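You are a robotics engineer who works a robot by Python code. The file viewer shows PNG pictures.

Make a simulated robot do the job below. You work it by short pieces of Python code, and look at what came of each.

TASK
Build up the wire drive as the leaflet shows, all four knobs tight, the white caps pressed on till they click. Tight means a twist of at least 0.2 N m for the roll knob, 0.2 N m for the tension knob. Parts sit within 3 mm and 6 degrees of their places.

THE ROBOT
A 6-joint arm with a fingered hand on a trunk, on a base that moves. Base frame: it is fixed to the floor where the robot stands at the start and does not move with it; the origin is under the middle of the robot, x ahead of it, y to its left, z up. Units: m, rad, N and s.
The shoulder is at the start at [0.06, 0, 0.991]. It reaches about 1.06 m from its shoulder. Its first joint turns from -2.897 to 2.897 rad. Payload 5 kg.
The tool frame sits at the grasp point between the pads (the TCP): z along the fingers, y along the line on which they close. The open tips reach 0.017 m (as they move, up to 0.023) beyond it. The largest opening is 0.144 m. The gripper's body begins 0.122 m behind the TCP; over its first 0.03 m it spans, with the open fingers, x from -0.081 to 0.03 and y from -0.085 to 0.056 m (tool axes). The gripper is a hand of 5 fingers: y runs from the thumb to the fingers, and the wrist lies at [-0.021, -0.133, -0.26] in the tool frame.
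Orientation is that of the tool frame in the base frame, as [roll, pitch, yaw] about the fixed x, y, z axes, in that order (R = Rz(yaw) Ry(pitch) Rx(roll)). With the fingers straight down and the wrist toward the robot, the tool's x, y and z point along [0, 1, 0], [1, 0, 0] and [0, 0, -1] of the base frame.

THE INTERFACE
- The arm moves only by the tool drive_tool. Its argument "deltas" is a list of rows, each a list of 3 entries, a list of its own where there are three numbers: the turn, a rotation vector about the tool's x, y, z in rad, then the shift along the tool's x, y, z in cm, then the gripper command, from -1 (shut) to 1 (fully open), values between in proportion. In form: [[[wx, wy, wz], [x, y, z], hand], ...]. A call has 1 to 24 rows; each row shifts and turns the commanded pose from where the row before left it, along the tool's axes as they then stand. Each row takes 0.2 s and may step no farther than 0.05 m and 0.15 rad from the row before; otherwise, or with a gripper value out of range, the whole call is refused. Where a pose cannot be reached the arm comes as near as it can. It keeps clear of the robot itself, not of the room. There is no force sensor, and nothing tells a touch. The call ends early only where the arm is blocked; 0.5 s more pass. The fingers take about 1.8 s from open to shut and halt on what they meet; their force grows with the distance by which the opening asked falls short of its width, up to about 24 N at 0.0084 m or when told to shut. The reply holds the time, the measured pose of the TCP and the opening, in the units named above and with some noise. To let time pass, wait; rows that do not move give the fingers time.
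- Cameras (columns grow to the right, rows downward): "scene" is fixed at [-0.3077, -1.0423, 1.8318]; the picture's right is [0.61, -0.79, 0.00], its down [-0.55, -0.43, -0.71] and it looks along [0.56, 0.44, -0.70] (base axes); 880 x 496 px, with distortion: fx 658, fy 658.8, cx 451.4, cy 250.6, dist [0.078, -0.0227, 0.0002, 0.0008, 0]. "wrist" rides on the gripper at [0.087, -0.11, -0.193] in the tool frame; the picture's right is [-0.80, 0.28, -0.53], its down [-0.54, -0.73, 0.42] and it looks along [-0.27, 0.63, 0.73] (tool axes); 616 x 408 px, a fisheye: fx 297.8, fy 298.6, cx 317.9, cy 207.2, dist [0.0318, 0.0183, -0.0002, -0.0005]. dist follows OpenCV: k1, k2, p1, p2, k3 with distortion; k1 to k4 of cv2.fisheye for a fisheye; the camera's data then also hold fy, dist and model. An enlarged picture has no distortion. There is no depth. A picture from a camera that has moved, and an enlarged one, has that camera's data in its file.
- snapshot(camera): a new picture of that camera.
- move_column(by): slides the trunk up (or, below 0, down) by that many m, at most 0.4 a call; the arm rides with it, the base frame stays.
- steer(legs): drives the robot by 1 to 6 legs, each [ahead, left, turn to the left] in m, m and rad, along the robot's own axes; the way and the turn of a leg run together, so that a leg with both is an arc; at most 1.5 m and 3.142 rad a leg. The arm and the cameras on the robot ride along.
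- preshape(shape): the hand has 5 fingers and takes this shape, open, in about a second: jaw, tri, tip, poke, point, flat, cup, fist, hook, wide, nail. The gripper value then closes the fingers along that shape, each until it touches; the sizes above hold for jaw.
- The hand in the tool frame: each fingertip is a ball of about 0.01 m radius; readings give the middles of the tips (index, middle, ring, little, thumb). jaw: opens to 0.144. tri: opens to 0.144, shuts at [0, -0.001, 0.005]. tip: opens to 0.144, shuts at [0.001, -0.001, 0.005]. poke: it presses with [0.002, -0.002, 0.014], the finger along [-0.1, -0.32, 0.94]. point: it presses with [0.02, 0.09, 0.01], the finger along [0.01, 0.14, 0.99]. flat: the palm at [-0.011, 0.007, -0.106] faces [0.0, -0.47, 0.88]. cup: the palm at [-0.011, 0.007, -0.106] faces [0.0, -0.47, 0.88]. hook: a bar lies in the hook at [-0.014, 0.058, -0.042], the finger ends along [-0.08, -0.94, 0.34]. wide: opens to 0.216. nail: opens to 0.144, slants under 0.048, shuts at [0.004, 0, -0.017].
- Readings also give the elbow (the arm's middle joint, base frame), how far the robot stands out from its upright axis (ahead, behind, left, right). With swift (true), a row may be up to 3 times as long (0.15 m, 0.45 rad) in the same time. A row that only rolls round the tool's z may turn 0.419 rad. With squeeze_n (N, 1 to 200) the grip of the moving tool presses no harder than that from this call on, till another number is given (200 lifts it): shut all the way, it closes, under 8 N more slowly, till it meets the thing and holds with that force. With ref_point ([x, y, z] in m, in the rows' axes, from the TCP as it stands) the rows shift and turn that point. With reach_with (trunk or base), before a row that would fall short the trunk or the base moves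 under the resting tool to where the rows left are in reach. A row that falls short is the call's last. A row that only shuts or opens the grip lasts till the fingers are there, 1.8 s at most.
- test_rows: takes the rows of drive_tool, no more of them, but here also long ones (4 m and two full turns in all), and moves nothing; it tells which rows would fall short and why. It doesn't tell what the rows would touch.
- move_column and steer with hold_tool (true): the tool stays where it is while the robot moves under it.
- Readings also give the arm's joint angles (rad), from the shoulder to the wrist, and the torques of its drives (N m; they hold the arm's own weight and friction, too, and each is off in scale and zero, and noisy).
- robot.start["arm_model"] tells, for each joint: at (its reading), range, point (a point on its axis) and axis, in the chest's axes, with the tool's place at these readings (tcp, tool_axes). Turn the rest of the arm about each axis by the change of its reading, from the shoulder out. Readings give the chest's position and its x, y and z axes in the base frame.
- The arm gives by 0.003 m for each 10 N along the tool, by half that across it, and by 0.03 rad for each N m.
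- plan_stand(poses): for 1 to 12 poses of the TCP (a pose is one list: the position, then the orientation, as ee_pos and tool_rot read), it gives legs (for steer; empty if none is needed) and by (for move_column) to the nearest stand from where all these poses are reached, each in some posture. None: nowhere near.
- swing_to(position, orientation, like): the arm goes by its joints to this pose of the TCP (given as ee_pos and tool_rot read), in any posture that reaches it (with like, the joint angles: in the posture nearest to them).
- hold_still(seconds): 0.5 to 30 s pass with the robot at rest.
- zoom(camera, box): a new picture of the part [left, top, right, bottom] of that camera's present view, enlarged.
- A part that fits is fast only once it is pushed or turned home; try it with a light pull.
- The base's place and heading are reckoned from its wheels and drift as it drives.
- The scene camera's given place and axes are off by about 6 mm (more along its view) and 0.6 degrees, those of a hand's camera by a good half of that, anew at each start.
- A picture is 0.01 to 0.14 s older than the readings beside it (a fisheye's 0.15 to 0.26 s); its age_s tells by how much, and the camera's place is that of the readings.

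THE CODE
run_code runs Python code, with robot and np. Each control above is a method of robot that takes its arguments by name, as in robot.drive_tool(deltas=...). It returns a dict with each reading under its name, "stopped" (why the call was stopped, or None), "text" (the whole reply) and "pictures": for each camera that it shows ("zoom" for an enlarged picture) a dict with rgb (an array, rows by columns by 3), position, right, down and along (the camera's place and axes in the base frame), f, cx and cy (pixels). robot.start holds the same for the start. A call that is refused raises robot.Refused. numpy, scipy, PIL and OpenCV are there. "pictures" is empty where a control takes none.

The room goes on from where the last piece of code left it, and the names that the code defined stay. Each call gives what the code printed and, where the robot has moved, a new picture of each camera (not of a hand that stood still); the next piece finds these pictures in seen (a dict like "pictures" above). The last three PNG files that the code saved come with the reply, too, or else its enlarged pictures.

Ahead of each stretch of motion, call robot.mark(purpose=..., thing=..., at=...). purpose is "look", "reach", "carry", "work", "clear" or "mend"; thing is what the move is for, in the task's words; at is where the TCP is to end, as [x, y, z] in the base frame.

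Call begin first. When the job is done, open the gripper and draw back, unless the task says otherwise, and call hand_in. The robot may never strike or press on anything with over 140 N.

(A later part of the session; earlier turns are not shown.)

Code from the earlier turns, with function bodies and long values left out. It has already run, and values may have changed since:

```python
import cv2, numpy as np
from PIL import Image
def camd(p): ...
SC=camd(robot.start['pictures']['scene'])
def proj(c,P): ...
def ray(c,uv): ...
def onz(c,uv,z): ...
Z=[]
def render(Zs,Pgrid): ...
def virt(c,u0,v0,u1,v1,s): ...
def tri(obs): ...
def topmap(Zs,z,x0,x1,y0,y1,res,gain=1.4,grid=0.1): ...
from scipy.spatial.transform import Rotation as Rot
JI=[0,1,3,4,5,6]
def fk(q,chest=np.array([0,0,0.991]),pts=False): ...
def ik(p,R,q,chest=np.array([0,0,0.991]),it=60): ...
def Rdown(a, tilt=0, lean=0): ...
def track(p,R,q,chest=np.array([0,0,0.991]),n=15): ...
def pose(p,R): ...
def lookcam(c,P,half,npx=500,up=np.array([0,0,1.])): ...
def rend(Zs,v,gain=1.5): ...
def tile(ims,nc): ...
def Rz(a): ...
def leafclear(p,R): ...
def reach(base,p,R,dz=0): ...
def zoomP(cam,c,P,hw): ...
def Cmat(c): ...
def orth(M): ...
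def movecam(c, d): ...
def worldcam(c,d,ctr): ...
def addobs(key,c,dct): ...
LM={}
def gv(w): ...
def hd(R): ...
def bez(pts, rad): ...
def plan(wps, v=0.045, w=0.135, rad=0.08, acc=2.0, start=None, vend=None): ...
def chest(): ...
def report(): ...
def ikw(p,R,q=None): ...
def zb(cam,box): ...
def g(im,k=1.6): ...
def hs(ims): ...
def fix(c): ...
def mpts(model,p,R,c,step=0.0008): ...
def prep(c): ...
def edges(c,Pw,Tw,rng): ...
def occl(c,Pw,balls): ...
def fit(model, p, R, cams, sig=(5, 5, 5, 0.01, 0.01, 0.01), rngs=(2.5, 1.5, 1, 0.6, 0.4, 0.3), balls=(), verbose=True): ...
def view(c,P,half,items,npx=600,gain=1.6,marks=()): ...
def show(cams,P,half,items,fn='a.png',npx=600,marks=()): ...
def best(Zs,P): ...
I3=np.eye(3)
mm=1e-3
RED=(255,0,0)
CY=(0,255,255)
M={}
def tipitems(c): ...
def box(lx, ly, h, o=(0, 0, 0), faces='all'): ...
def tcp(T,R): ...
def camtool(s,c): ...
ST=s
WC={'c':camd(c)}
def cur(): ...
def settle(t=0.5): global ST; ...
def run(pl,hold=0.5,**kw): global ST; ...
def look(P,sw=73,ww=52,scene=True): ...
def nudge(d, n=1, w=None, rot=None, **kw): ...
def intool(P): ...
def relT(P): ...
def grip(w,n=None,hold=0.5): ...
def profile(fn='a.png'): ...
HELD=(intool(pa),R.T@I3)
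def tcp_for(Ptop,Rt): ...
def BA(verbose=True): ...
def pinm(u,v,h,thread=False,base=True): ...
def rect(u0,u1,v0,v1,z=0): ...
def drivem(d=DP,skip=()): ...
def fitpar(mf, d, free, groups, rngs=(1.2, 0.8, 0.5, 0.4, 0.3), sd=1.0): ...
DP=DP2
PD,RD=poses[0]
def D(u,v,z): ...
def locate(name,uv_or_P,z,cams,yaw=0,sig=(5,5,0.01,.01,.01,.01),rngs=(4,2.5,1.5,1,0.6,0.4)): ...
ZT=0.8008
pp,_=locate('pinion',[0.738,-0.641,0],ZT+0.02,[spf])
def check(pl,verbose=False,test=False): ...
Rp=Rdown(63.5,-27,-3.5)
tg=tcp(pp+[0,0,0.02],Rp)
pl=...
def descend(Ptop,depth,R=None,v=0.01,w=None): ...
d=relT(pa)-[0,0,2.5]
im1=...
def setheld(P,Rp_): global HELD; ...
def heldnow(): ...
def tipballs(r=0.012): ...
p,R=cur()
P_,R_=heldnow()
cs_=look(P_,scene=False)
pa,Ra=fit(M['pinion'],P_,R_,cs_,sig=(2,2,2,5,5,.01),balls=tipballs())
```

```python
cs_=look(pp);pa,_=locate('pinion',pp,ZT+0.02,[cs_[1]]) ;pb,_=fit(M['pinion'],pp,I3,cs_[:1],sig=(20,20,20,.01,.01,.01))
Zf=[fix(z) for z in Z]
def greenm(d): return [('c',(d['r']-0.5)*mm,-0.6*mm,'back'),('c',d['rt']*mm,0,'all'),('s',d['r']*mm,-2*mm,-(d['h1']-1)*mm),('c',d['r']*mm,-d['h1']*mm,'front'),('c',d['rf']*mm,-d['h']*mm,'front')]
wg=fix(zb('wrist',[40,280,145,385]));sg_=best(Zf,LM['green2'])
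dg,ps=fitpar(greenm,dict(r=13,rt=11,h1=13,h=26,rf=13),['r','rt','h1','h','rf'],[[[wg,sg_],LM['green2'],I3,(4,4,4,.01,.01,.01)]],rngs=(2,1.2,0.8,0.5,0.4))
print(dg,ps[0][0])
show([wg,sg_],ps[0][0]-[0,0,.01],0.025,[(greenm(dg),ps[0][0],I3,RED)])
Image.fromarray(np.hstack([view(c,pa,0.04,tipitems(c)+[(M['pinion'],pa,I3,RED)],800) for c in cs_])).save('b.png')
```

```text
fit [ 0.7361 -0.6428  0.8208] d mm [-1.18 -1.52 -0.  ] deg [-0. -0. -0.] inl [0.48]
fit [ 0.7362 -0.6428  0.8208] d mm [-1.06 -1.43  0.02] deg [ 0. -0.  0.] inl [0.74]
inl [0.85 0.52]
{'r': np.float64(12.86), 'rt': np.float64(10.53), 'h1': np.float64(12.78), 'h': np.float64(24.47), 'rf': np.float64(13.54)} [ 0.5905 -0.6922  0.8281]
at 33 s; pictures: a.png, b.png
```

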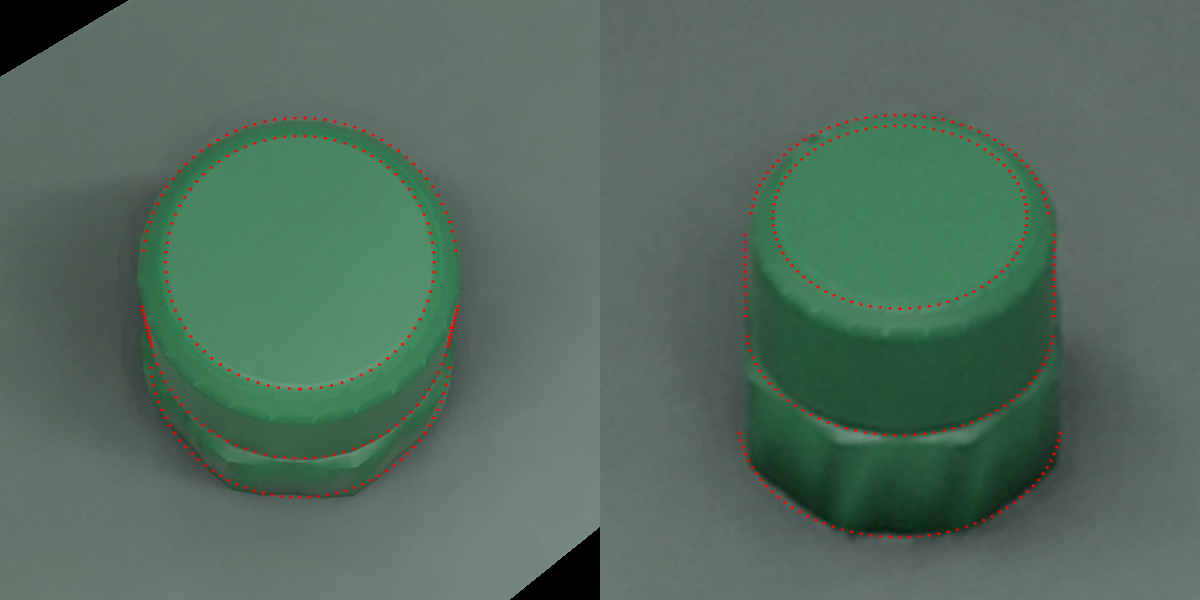

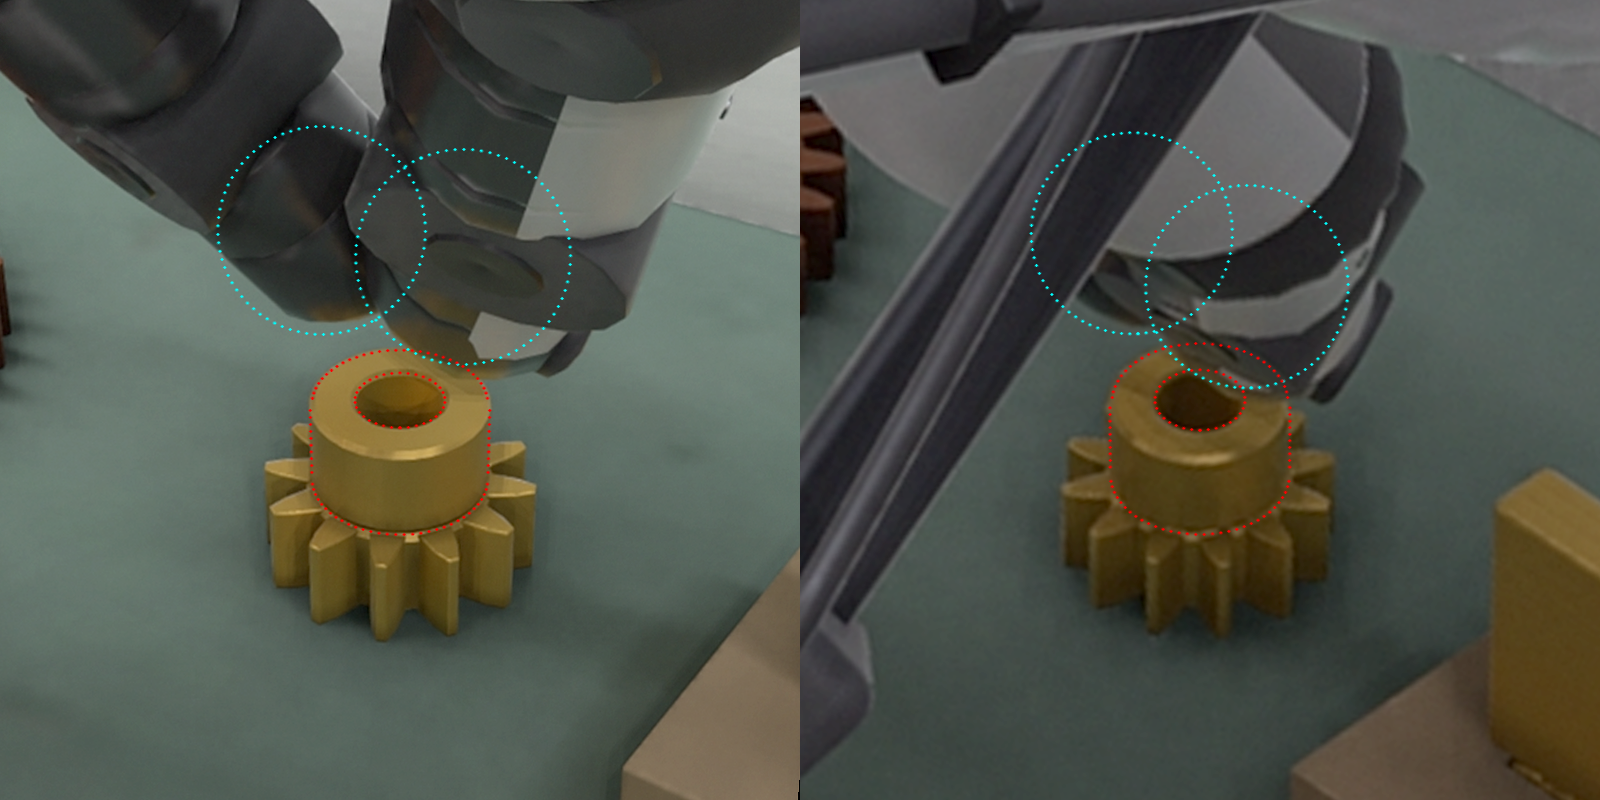

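```python
def force(tq0,s=None):
    # outside force on the TCP from the change of the drives' torques (first three joints)
    s=ST if s is None else s;q=np.array(s['joint angles']);p,R,P,A=fk(q,np.zeros(3),True)
    J=np.cross(A,p-P);dt=(np.array(s['joint torques'])-tq0)[JI];w=np.array([1,1,1,1.5,2,2.])
    return -np.linalg.lstsq(J*w[:,None],dt*w,rcond=None)[0]
robot.mark(purpose='mend',thing='pinion',at=tcp(pb,Rp).tolist())
Rp=Rdown(58.5,-27,-6.5);print(hd(Rp),leafclear(tcp(pb,Rp),Rp),ikw(tcp(pb,Rp),Rp)[0])
p,R=cur();tg=tcp(pb+[0,0,0.0005],Rp)
pl=plan([(tg+[0,0,0.012],Rp,None),(tg,Rp,None)],v=0.006,rad=0.004,acc=1);pl['w']=0.0215
for r_ in pl['rows']: r_[2]=gv(0.0215)
if check(pl):
    run(pl);tq0=np.array(ST['joint torques'])
    cs_=look(pp,scene=False);pa,_=fit(M['pinion'],pb,I3,cs_,sig=(5,5,2,.01,.01,.01),balls=tipballs());print(relT(pa))
    show(cs_,pa,0.03,tipitems(cs_[0])+[(M['pinion'],pa,I3,RED)],npx=800)
```

```text
61.461024466792296 ('w2', np.float64(0.038)) [ 0.5281  0.9759  0.      0.9419  0.6303  1.1654 -2.5091]
rows 5 ikerr 0.0000 maxdq 0.07 sv 0.064 q4 0.87..0.94 q [ 0.53  0.98  0.    0.94  0.63  1.17 -2.51] leaf ('w2', np.float64(0.033))
t 35.0 p [ 0.7335 -0.6423  0.8251] hd 61.5 zaxis [ 0.4462 -0.1393 -0.884 ] w 0.0218 idx [0.0011 0.02   0.0065] thumb [ 0.0007 -0.0233  0.0035] stopped None
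 err mm [-1.3 -0.9 -1.2] rot [-0.0002 -0.0028  0.    ] ee-cam [ 0.8 -0.4  0.6] tq [0.07, -41.29, -0.45, -16.2, 2.15, 0.93, 0.07]
fit [ 0.7339 -0.6432  0.8209] d mm [-2.32 -0.44  0.06] deg [ 0. -0.  0.] inl [0.7]
[-1.0009  0.464   0.7312]
at 35 s; pictures: scene, wrist, a.png
```

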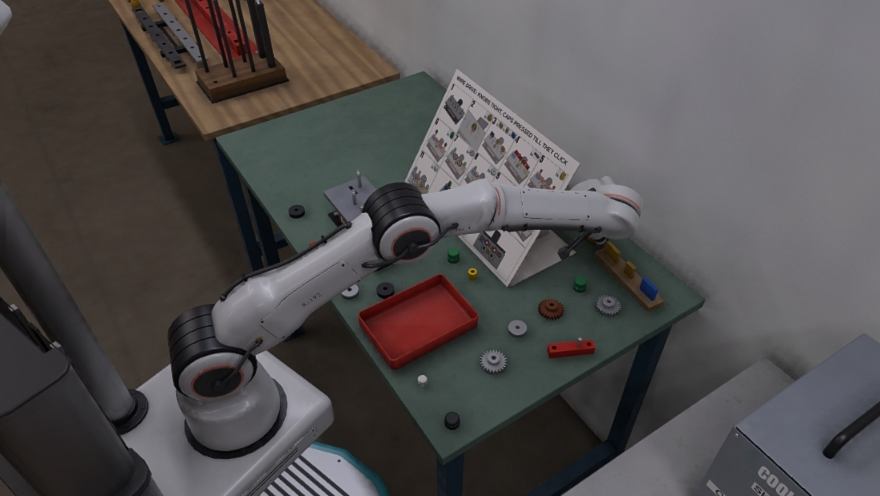

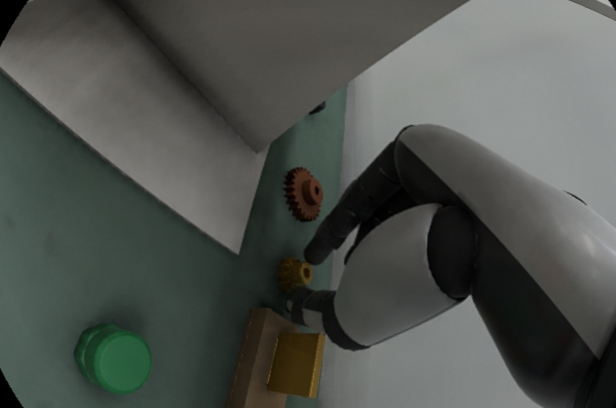

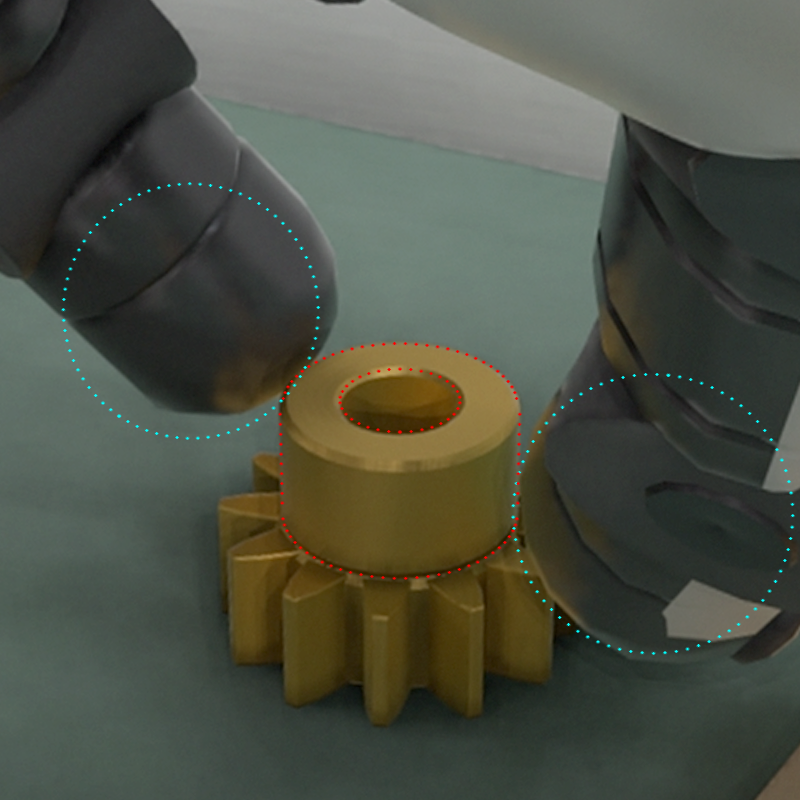

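```python
nudge([-0.001,0.0003,-0.003],2);F=force(tq0);print('F',F)
if F[2]<1.0:
    nudge([0,0,-0.002],1);F=force(tq0);print('F',F)
cs_=look(pp,scene=False);pa,_=fit(M['pinion'],pa,I3,cs_,sig=(5,5,2,.01,.01,.01),balls=tipballs());print(relT(pa))
show(cs_,pa,0.03,tipitems(cs_[0])+[(M['pinion'],pa,I3,RED)],npx=800)
```

```text
t 36.2 p [ 0.7341 -0.6426  0.8211] hd 61.4 zaxis [ 0.4473 -0.142  -0.8831] w 0.0219 idx [0.0011 0.02   0.0065] thumb [ 0.0007 -0.0233  0.0035] stopped None
 err mm [ 1.6 -0.6 -0.9] rot [-0.002  -0.0015 -0.0021] ee-cam [-2.1  0.8  1.1] tq [-0.08, -40.64, -0.3, -16.14, 2.14, 0.93, 0.07]
F [-0.5395 -0.079   0.7447]
t 37.1 p [ 0.734  -0.6416  0.8208] hd 61.4 zaxis [ 0.4472 -0.1401 -0.8834] w 0.0233 idx [0.001  0.0217 0.0056] thumb [ 0.0007 -0.0233  0.0035] stopped None
 err mm [-0.1  1.   1.7] rot [0.0017 0.0003 0.001 ] ee-cam [-0.   0.5  0.6] tq [-0.23, -40.63, -0.59, -15.59, 2.08, 0.93, 0.11]
F [-0.0597 -0.3249  0.8946]
fit [ 0.7356 -0.6433  0.8219] d mm [ 1.7  -0.09  0.97] deg [ 0. -0.  0.] inl [0.73]
[ 0.1142 -0.367   5.9617]
at 37 s; pictures: scene, wrist, a.png
```

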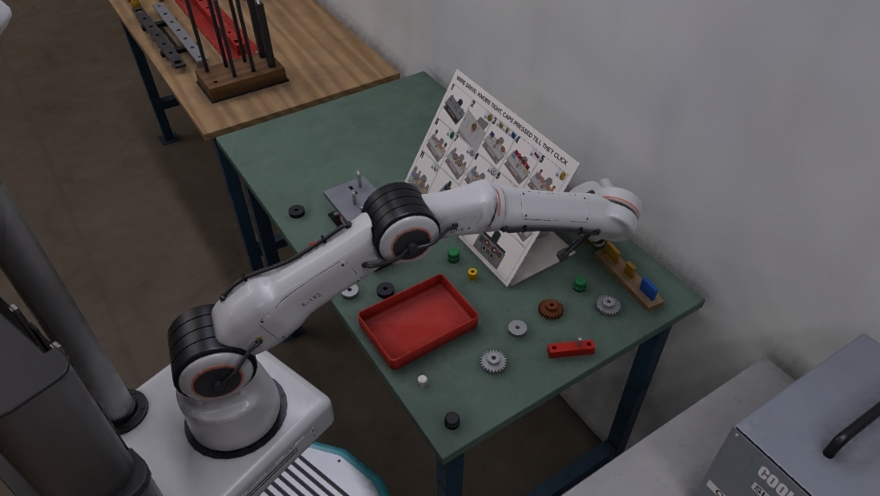

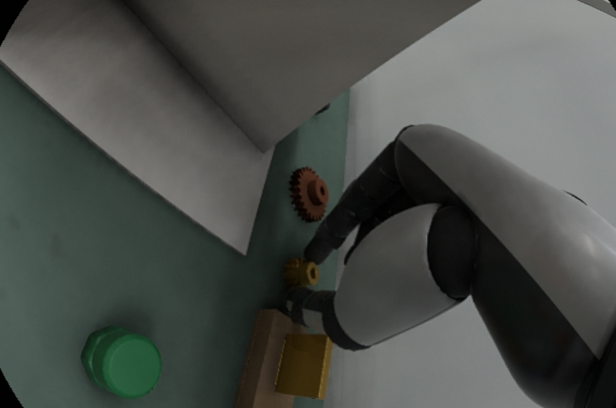

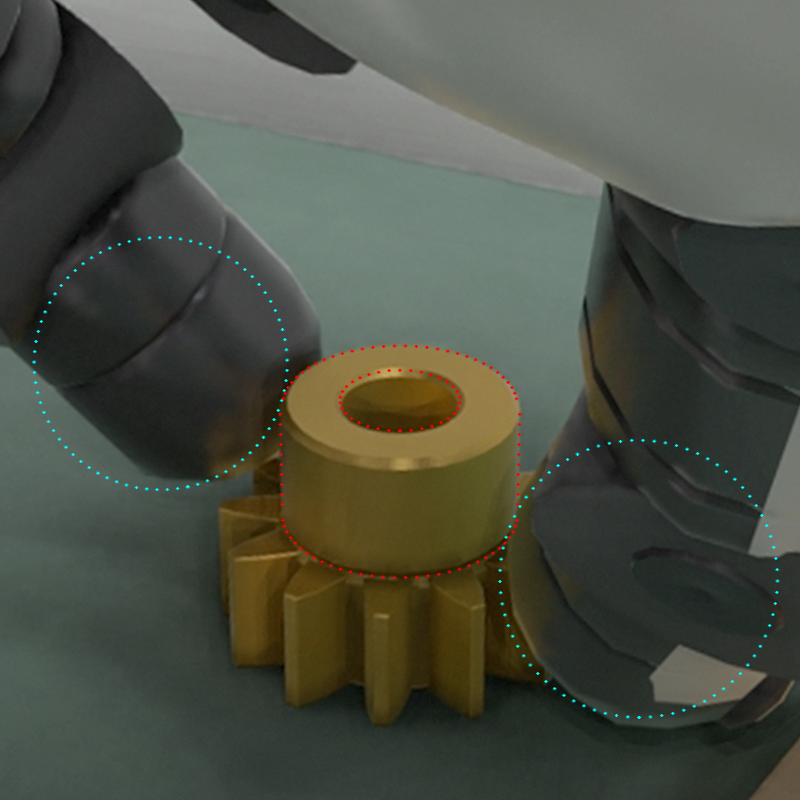

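```python
grip(0,6);print('F',force(tq0))
cs_=look(pp,scene=False);pa,Ra=fit(M['pinion'],pa,I3,cs_,sig=(5,5,1,2,2,.01),balls=tipballs());print(relT(pa))
show(cs_,pa,0.03,tipitems(cs_[0])+[(M['pinion'],pa,Ra,RED)],npx=800)
```

```text
t 38.4 p [ 0.7338 -0.642   0.8202] hd 61.4 zaxis [ 0.4477 -0.1415 -0.8829] w 0.018 idx [0.0012 0.0176 0.0048] thumb [-0.001  -0.019   0.0029] stopped None
 err mm [-0.2 -0.5 -0.6] rot [-0.0013 -0.0007 -0.0006] ee-cam [ 1.  -0.8  2.2] tq [-0.04, -38.3, -0.41, -14.25, 1.62, 0.69, 0.17]
F [-0.3254  0.0299  3.8666]
fit [ 0.7325 -0.644   0.8216] d mm [-3.09 -0.74 -0.22] deg [ 0.41 -0.35  0.  ] inl [0.62]
[-2.7745 -0.6059  6.3388]
at 38 s; pictures: scene, wrist, a.png
```

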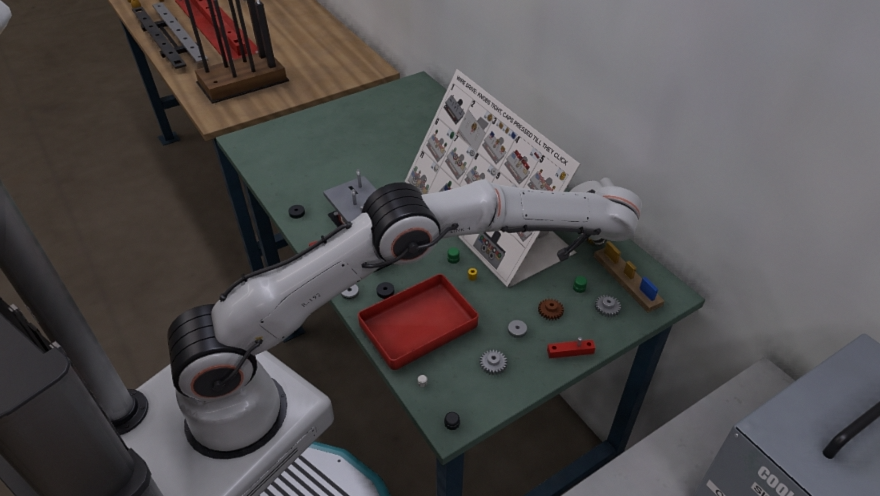

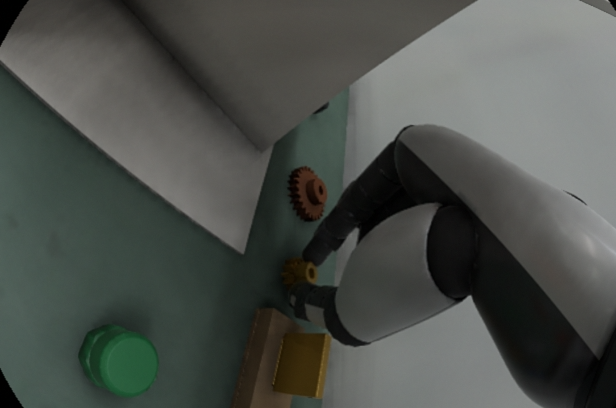

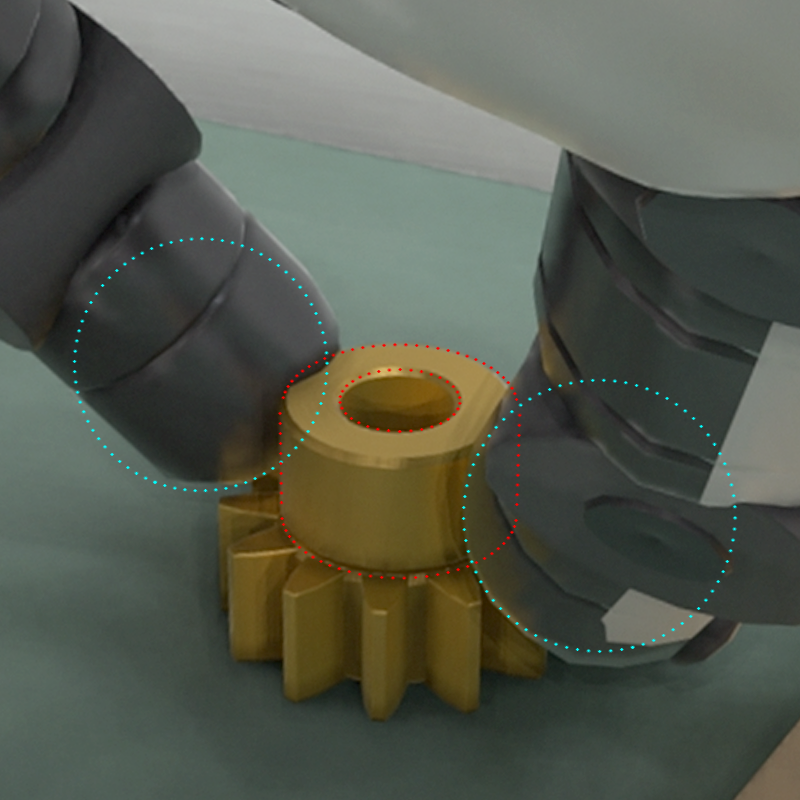

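```python
setheld(pa,I3)
robot.mark(purpose='carry',thing='pinion',at=D(0,0,22).tolist())
p,R=cur();run(plan([(p+[0,0,0.012],None,None)],v=0.005,acc=1))
def refit(name,cams=None,sig=(2,2,2,4,4,.01),**kw):
    P_,R_=heldnow();cams=look(P_,scene=False) if cams is None else cams
    P_,R_=fit(M[name],P_,R_,cams,sig=sig,balls=tipballs(),**kw);print('rel',relT(P_),'axis',R_[:,2]);return P_,R_,cams
pa,Ra,cs_=refit('pinion');im1=view(cs_[0],pa,0.03,[(M['pinion'],pa,Ra,RED)])
settle(1.0);report()
pa,Ra,cs_=refit('pinion');Image.fromarray(np.hstack([im1,view(cs_[0],pa,0.03,[(M['pinion'],pa,Ra,RED)])])).save('a.png')
```

```text
t 40.2 p [ 0.7329 -0.642   0.8325] hd 61.5 zaxis [ 0.4473 -0.1391 -0.8835] w 0.0146 idx [0.0008 0.0178 0.0063] thumb [-0.0007 -0.0172  0.0046] stopped None
 err mm [-0.9  0.   0.3] rot [0.0021 0.0006 0.0012] ee-cam [ 1.  -0.3  0.3] tq [-0.38, -41.22, -0.63, -16.19, 2.26, 0.87, 0.07]
fit [ 0.7311 -0.6451  0.8323] d mm [-0.56 -1.09 -1.66] deg [-0.12 -2.28 -0.  ] inl [0.46]
rel [-3.3324 -1.7157  4.6801] axis [-0.0391 -0.0001  0.9992]
t 41.2 p [ 0.7329 -0.6419  0.8326] hd 61.5 zaxis [ 0.4474 -0.1391 -0.8835] w 0.0151 idx [0.0014 0.0173 0.0056] thumb [-0.0007 -0.0172  0.0046] stopped None
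fit [ 0.7308 -0.6448  0.8322] d mm [-0.83 -0.91 -1.8 ] deg [ 1.27 -1.51 -0.  ] inl [0.47]
rel [-3.6001 -1.5351  4.543 ] axis [-0.0258 -0.0242  0.9994]
at 41 s; pictures: scene, wrist, a.png
```

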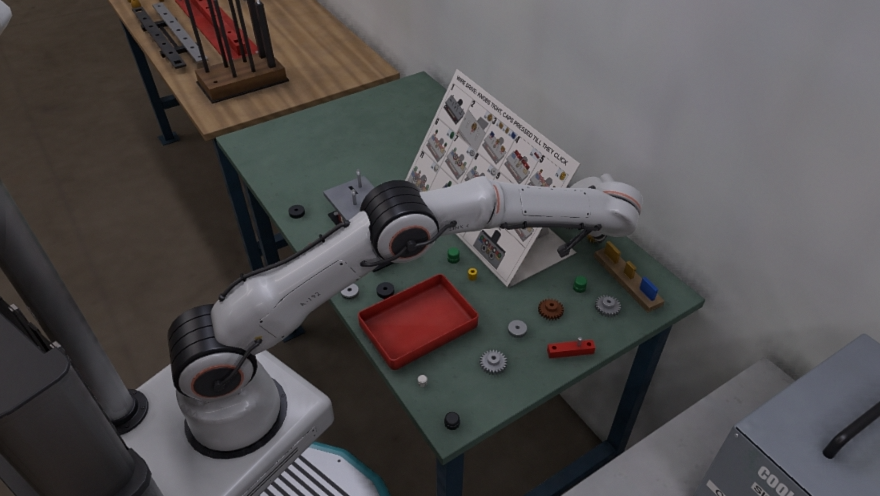

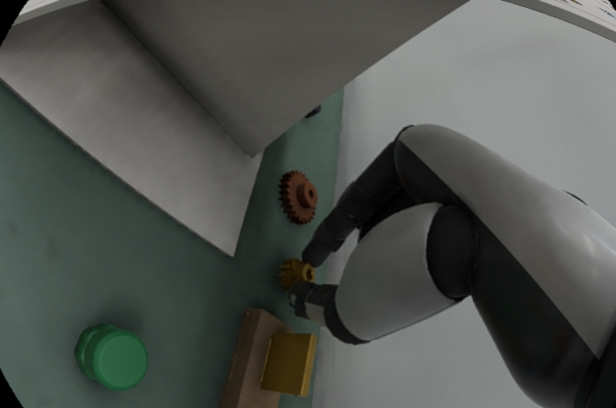

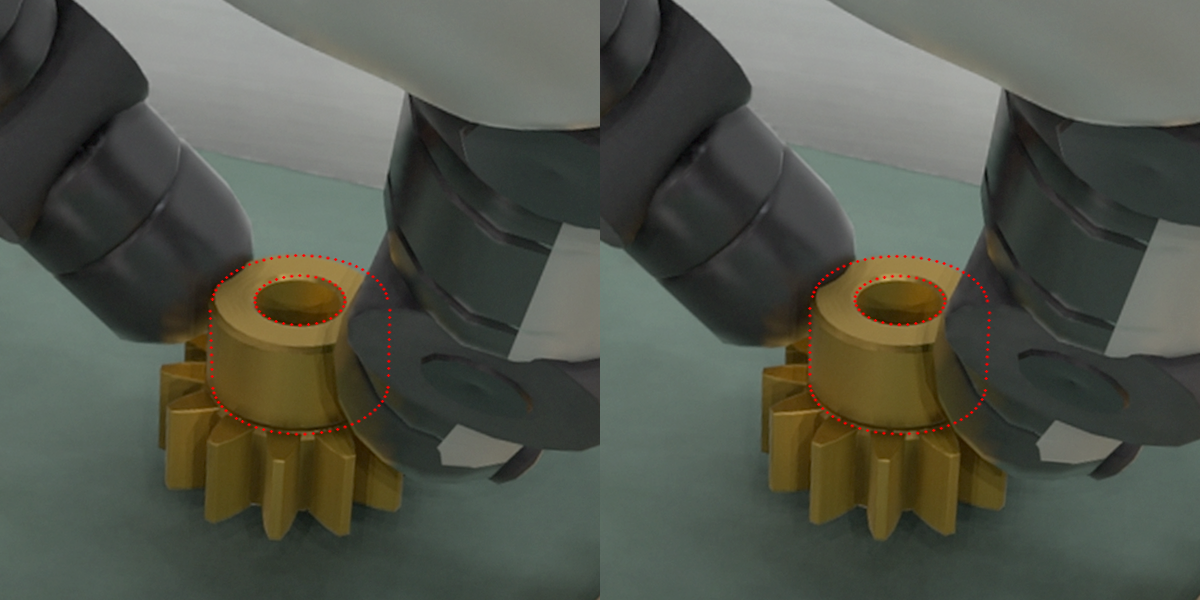

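```python
setheld(pa,Ra);p,R=cur()
Rd=Rz(-25-hd(R))@R
tgt=tcp_for(D(0,0,DP['sh']+20+12),Rd)
pl=plan([(p+[0,0,0.03],None,None),(p+[-0.02,-0.055,0.07],None,None),([0.55,-0.76,0.94],Rz(-10)@R,None),([0.41,-0.56,0.975],Rz(-50)@R,None),(tgt*[1,1,0]+[-0.012,-0.04,0.97],Rd,None),(tgt+[0,0,0.025],None,None),(tgt,Rd,None)],rad=0.12,v=0.042)
def regwrist(P,skip=(),extra=(),ww=52):
    # wrist pictures, with the camera's pose corrected on the drive's edges
    c0=fix(WC['c']);near=fix(zoomP('wrist',c0,P,ww));wide=fix(zoomP('wrist',c0,D(0,15,10),125))
    mdl=drivem(DP,skip)+list(extra);bl=tipballs()
    p_,R_=PD,RD
    p_,R_=fit(mdl,p_,R_,[wide],sig=(3,3,3,.3,.3,.3),rngs=(4,3,2,1.2),balls=bl,verbose=False)
    p_,R_=fit(mdl,p_,R_,[wide,near],sig=(2,2,2,.3,.3,.3),rngs=(1,0.6,0.4,0.3),balls=bl,verbose=False)
    dR=RD@R_.T;cor=lambda c:{**c,'position':PD+dR@(c['position']-p_),'right':dR@c['right'],'down':dR@c['down'],'along':dR@c['along']}
    sh=PD+dR@(np.array(P)-p_)-P;print('reg shift mm',(sh*1e3).round(2),'deg',np.degrees(Rot.from_matrix(dR).as_rotvec()).round(2))
    WC['c']={**cor(WC['c'])}
    return cor(near),cor(wide)
def ind(P): return (RD.T@(np.array(P)-PD))*1000
if check(pl):
    run(pl)
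    P_,R_=heldnow();near,wide=regwrist(P_);sc_=fix(zoomP('scene',fix(SC),P_,73))
    pa,Ra,_=refit('pinion',[near,sc_],sig=(3,3,3,4,4,.01))
    print('top',ind(pa),'bottom',ind(pa-Ra[:,2]*0.02))
    show([near,sc_],pa-[0,0,0.02],0.045,[(M['pinion'],pa,Ra,RED),(drivem(DP),PD,RD,CY)],npx=900)
```

```text
rows 23 ikerr 0.0000 maxdq 0.93 sv 0.030 q4 0.85..2.36 q [-0.67  0.21  0.    1.91 -1.37  1.49  0.96] leaf ('palm', np.float64(0.032))
t 48.3 p [ 0.4377 -0.2301  0.9202] hd -24.9 zaxis [-0.1162 -0.4536 -0.8836] w 0.0115 idx [0.0014 0.0173 0.0056] thumb [-0.0007 -0.0172  0.0046] stopped None
 err mm [ 6.2  0.8 -0.9] rot [0.0018 0.0063 0.0012] ee-cam [-1.2 -0.2  0.3] tq [-0.19, -23.77, -0.81, -13.79, -2.68, 0.06, 0.07]
reg shift mm [ 2.03  0.06 -1.93] deg [0.04 0.04 0.05]
fit [ 0.4364 -0.2284  0.917 ] d mm [-0.36 -0.31 -0.97] deg [ 1.08 -0.15 -0.  ] inl [0.47, 0.13]
rel [-2.0945  3.1758  3.5905] axis [-0.0214  0.0027  0.9998]
top [-2.9463  7.2706 46.8716] bottom [-2.9849  7.7402 26.8772]
at 48 s; pictures: scene, wrist, a.png
```

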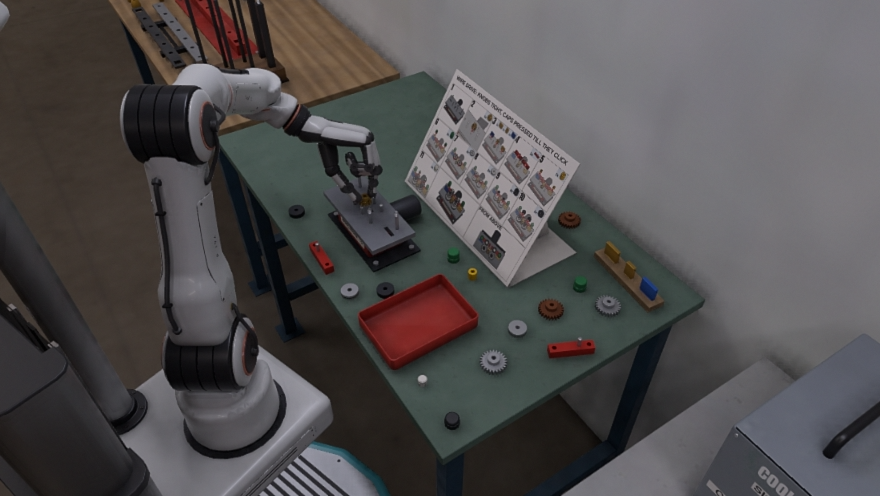

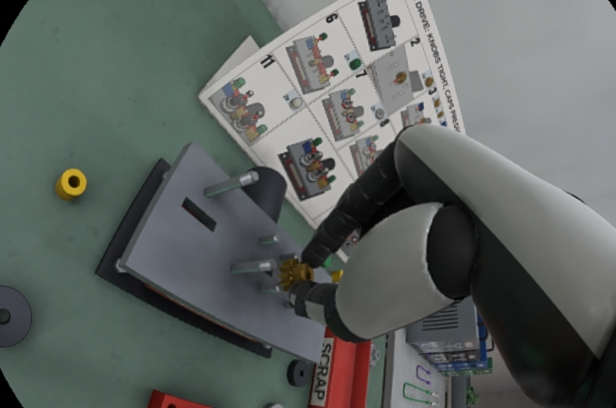

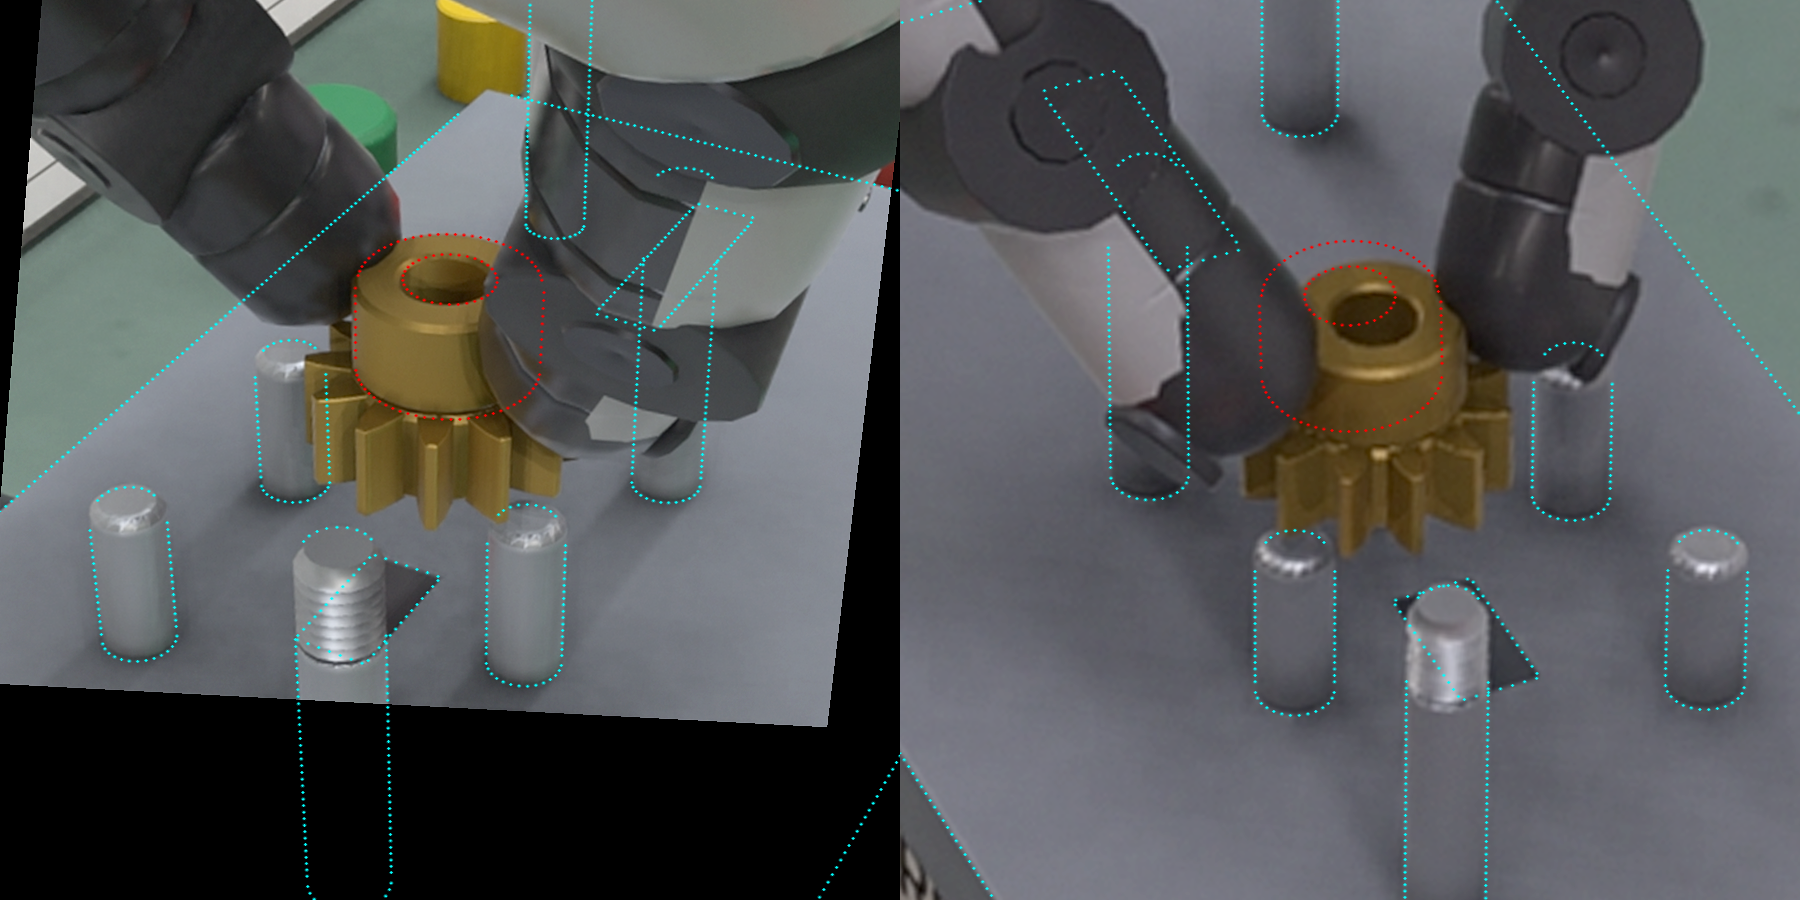

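```python
vw=lookcam(near,pa-[0,0,0.02],0.045,900);vs=lookcam(sc_,pa-[0,0,0.02],0.045,900)
P_,res=tri([(vw,(449,280)),(vs,(473,315))]);print(ind(P_),res)
def teeth(n,rt,z0,z1,hw=0.55,rr=None):
    L=[]
    for k in range(n):
        a=2*np.pi*k/n;e=np.array([np.cos(a),np.sin(a),0]);t=np.array([-e[1],e[0],0])
        for s in (-1,1):
            A=(e*rt+s*t*hw)*mm;L.append(('l',A+[0,0,z0*mm],A+[0,0,z1*mm],[e]))
            B=(e*(rt-2.2)+s*t*1.6)*mm
            L.append(('l',A+[0,0,z0*mm],B+[0,0,z0*mm],[e]))
            L.append(('l',A+[0,0,z1*mm],B+[0,0,z1*mm],[e*0.4+s*t] ) if 0 else ('l',A+[0,0,z0*mm],B+[0,0,z0*mm],[e]))
    return L
M['pinionT']=M['pinion']+teeth(12,13.9,-10,-20)
# tooth phase from the tooth that faces the wrist camera
Pt=onz(vw,(431,440),P_[2]-0.010);yaw=np.degrees(np.arctan2(*(Pt-P_)[[1,0]]));print(yaw)
pa,Ra=fit(M['pinionT'],P_,Rz(yaw),[near,sc_],sig=(2,2,2,5,5,5),rngs=(1.2,0.9,0.6,0.4,0.3),balls=tipballs(0.0105))
print('top',ind(pa),'bottom',ind(pa-Ra[:,2]*0.02),relT(pa),Ra[:,2])
show([near,sc_],pa-[0,0,0.01],0.025,[(M['pinionT'],pa,Ra,RED)],npx=800)
```

```text
[-0.7947  8.6873 45.3078] [0.0002 0.0002]
93.37675739698274
fit [ 0.4373 -0.2312  0.9154] d mm [ 0.28 -0.25 -0.01] deg [ 0.8  -0.55  1.76] inl [0.56, 0.48]
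top [-0.6407  9.0318 45.2944] bottom [-0.9251  9.1683 25.2969] [-1.1464  0.439   2.0042] [-0.0095 -0.0142  0.9999]
at 48 s; pictures: a.png
```

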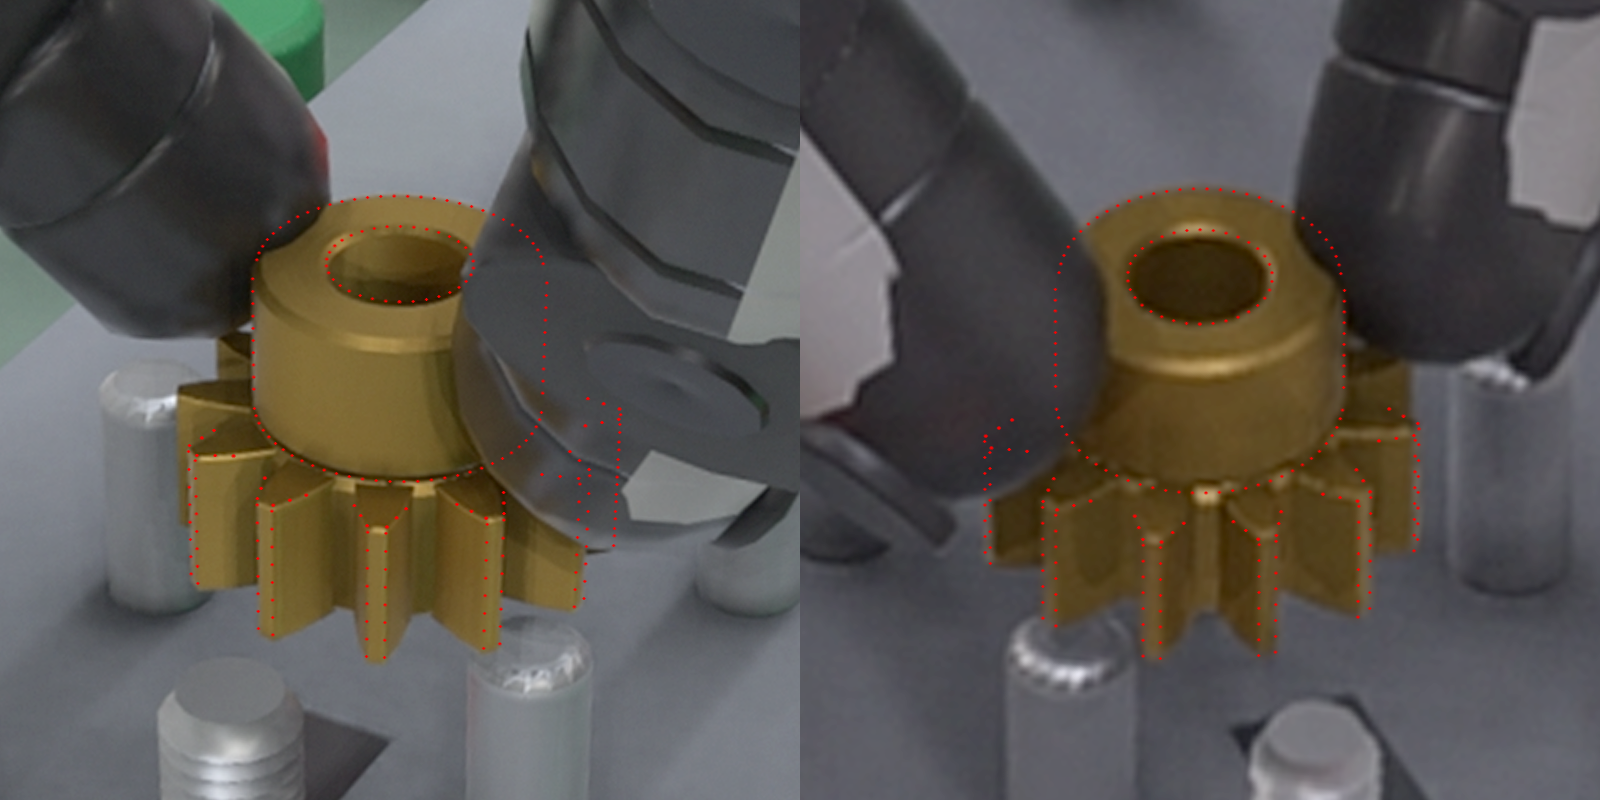

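```python
setheld(pa,Ra)
def measure(name,h,skip=(),extra=(),sig=(2,2,2,3,3,3),rngs=(2,1.2,0.9,0.6,0.4,0.3),half=0.03,fn='a.png',usescene=True,balls=None):
    global near,sc_,wide
    P_,R_=heldnow();near,wide=regwrist(P_-[0,0,h/2],skip,extra);sc_=fix(zoomP('scene',fix(SC),P_,73));P_,R_=heldnow()
    P_,R_=fit(M[name],P_,R_,[near,sc_] if usescene else [near],sig=sig,rngs=rngs,balls=tipballs(0.0105) if balls is None else balls)
    print('top',ind(P_).round(2),'bottom',ind(P_-R_[:,2]*h).round(2),'rel',relT(P_).round(1),'axis',(RD.T@R_[:,2]).round(3),'yaw %.1f'%(hd(R_)-hd(RD)))
    show([near,sc_],P_-[0,0,h*0.7],half,[(M[name],P_,R_,RED),(drivem(DP,skip)+list(extra),PD,RD,CY)],npx=800,fn=fn)
    setheld(P_,R_);return P_,R_
nudge(D(0,0,DP['sh']+2.5)-(pa-Ra[:,2]*0.02),2)
pa,Ra=measure('pinionT',0.02)
```

```text
t 49.5 p [ 0.4264 -0.2273  0.9166] hd -25.0 zaxis [-0.1159 -0.4526 -0.8841] w 0.0115 idx [0.0014 0.0173 0.0056] thumb [-0.0007 -0.0172  0.0046] stopped None
 err mm [-4.3  0.8  2.4] rot [ 0.0002 -0.0018 -0.0023] ee-cam [0.6 0.7 0.2] tq [0.18, -22.92, -0.74, -14.14, -2.61, 0.1, 0.05]
reg shift mm [ 3.96 -0.92 -0.81] deg [-0.    0.12  0.15]
fit [ 0.428  -0.2294  0.9128] d mm [-0.03 -0.12 -0.08] deg [-0.02  0.12 -0.2 ] inl [0.57, 0.48]
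top [ 0.63 -0.39 42.67] bottom [ 0.36 -0.3  22.67] rel [-1.2  0.3  1.9] axis [ 0.013 -0.005  1.   ] yaw -156.8
at 49 s; pictures: scene, wrist, a.png
```

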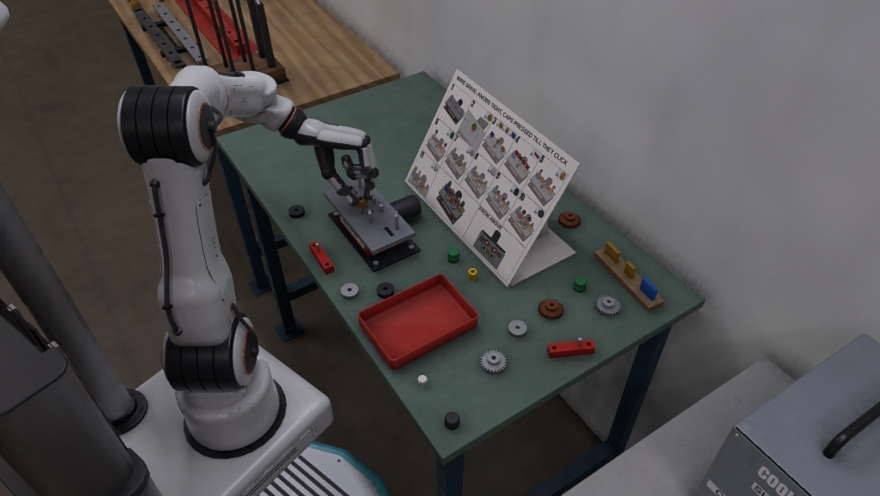

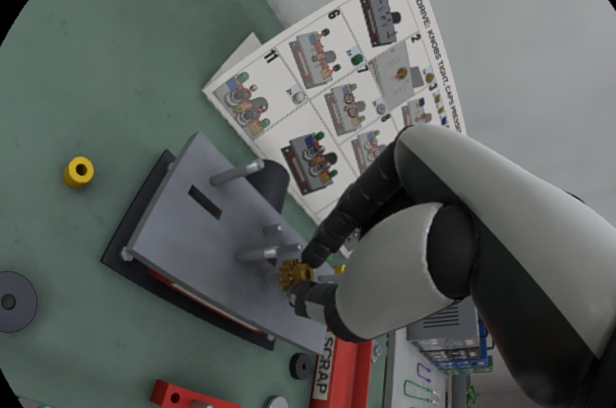

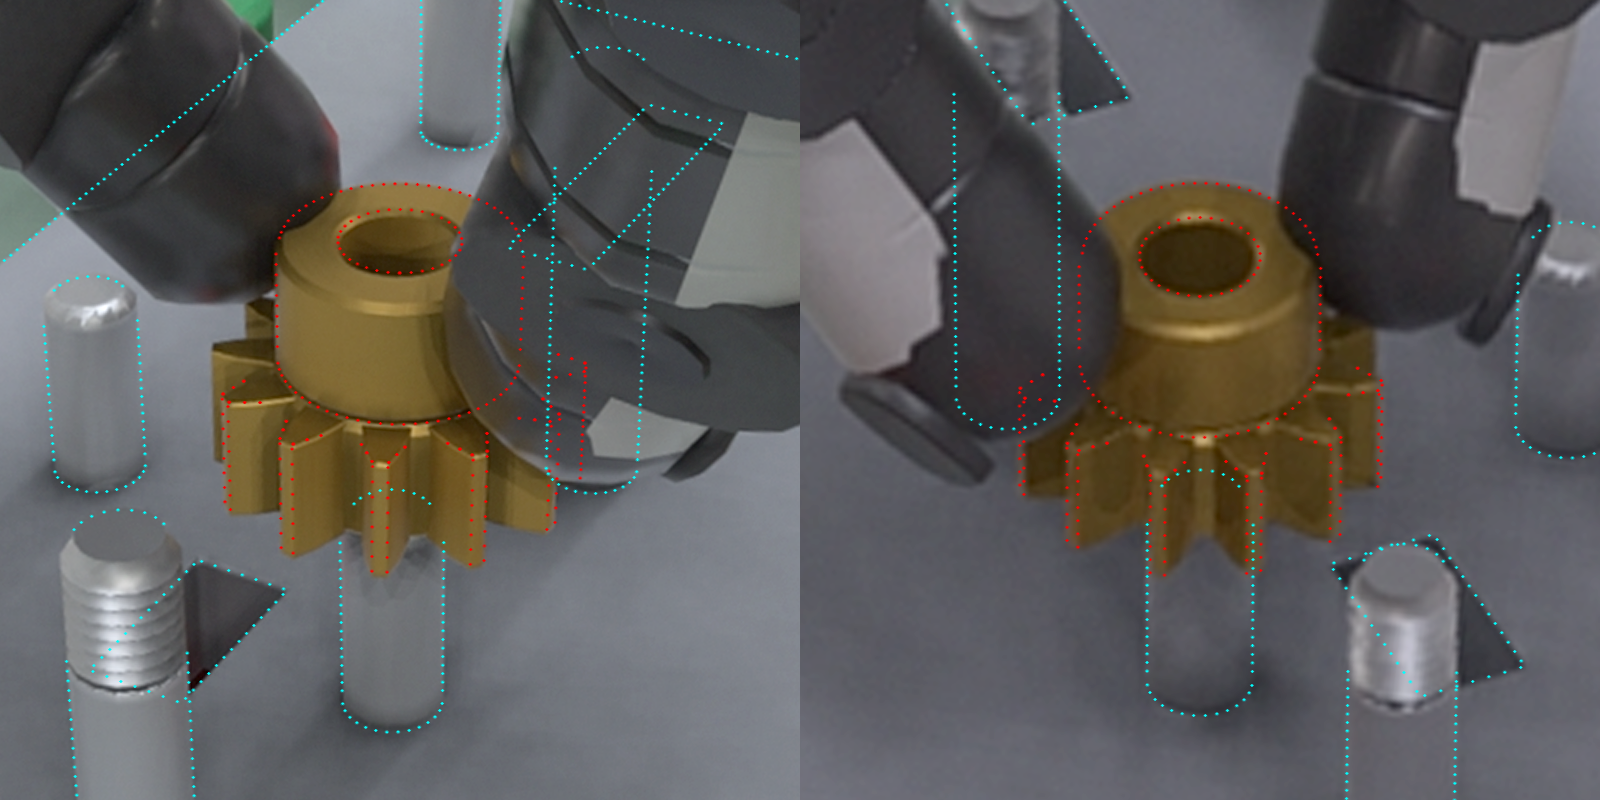

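```python
tq0=np.array(ST['joint torques'])
nudge(RD@np.array([-0.4,0.3,-11])*mm,3);F=force(tq0);print('F',F)
if F[2]<1.5:
    nudge(RD@np.array([0,0,-12])*mm,3);F=force(tq0);print('F',F)
pa,Ra=measure('pinionT',0.02,skip=('pin',))
```

```text
t 50.8 p [ 0.4273 -0.2275  0.9051] hd -24.9 zaxis [-0.1154 -0.4536 -0.8837] w 0.0115 idx [0.0014 0.0173 0.0056] thumb [-0.0007 -0.0172  0.0046] stopped None
 err mm [-3.5  0.3  0.3] rot [-0.0008 -0.0021 -0.0013] ee-cam [-0.9  0.4  0.5] tq [0.02, -24.03, -0.44, -13.41, -2.6, 0.18, 0.06]
F [ 1.482   0.2344 -1.5151]
t 52.4 p [ 0.4272 -0.2281  0.8934] hd -25.0 zaxis [-0.116  -0.4526 -0.8841] w 0.0121 idx [0.0018 0.017  0.006 ] thumb [-0.0013 -0.0159  0.0044] stopped None
 err mm [-0.  -0.6  0.3] rot [ 0.001   0.0004 -0.0005] ee-cam [-1.5  0.2  0.7] tq [-0.47, -22.79, -0.93, -11.6, -1.85, 0.67, -0.01]
F [4.3039 0.3399 0.6001]
reg shift mm [ 2.15  0.24 -0.69] deg [0.   0.07 0.13]
fit [ 0.4277 -0.2291  0.8902] d mm [0.75 0.04 0.58] deg [-0.76 -0.72  0.57] inl [0.55, 0.47]
top [ 0.43 -0.71 20.12] bottom [ 0.32 -0.29  0.12] rel [-0.4  0.4  2.5] axis [ 0.005 -0.021  1.   ] yaw -156.2
at 52 s; pictures: scene, wrist, a.png
```

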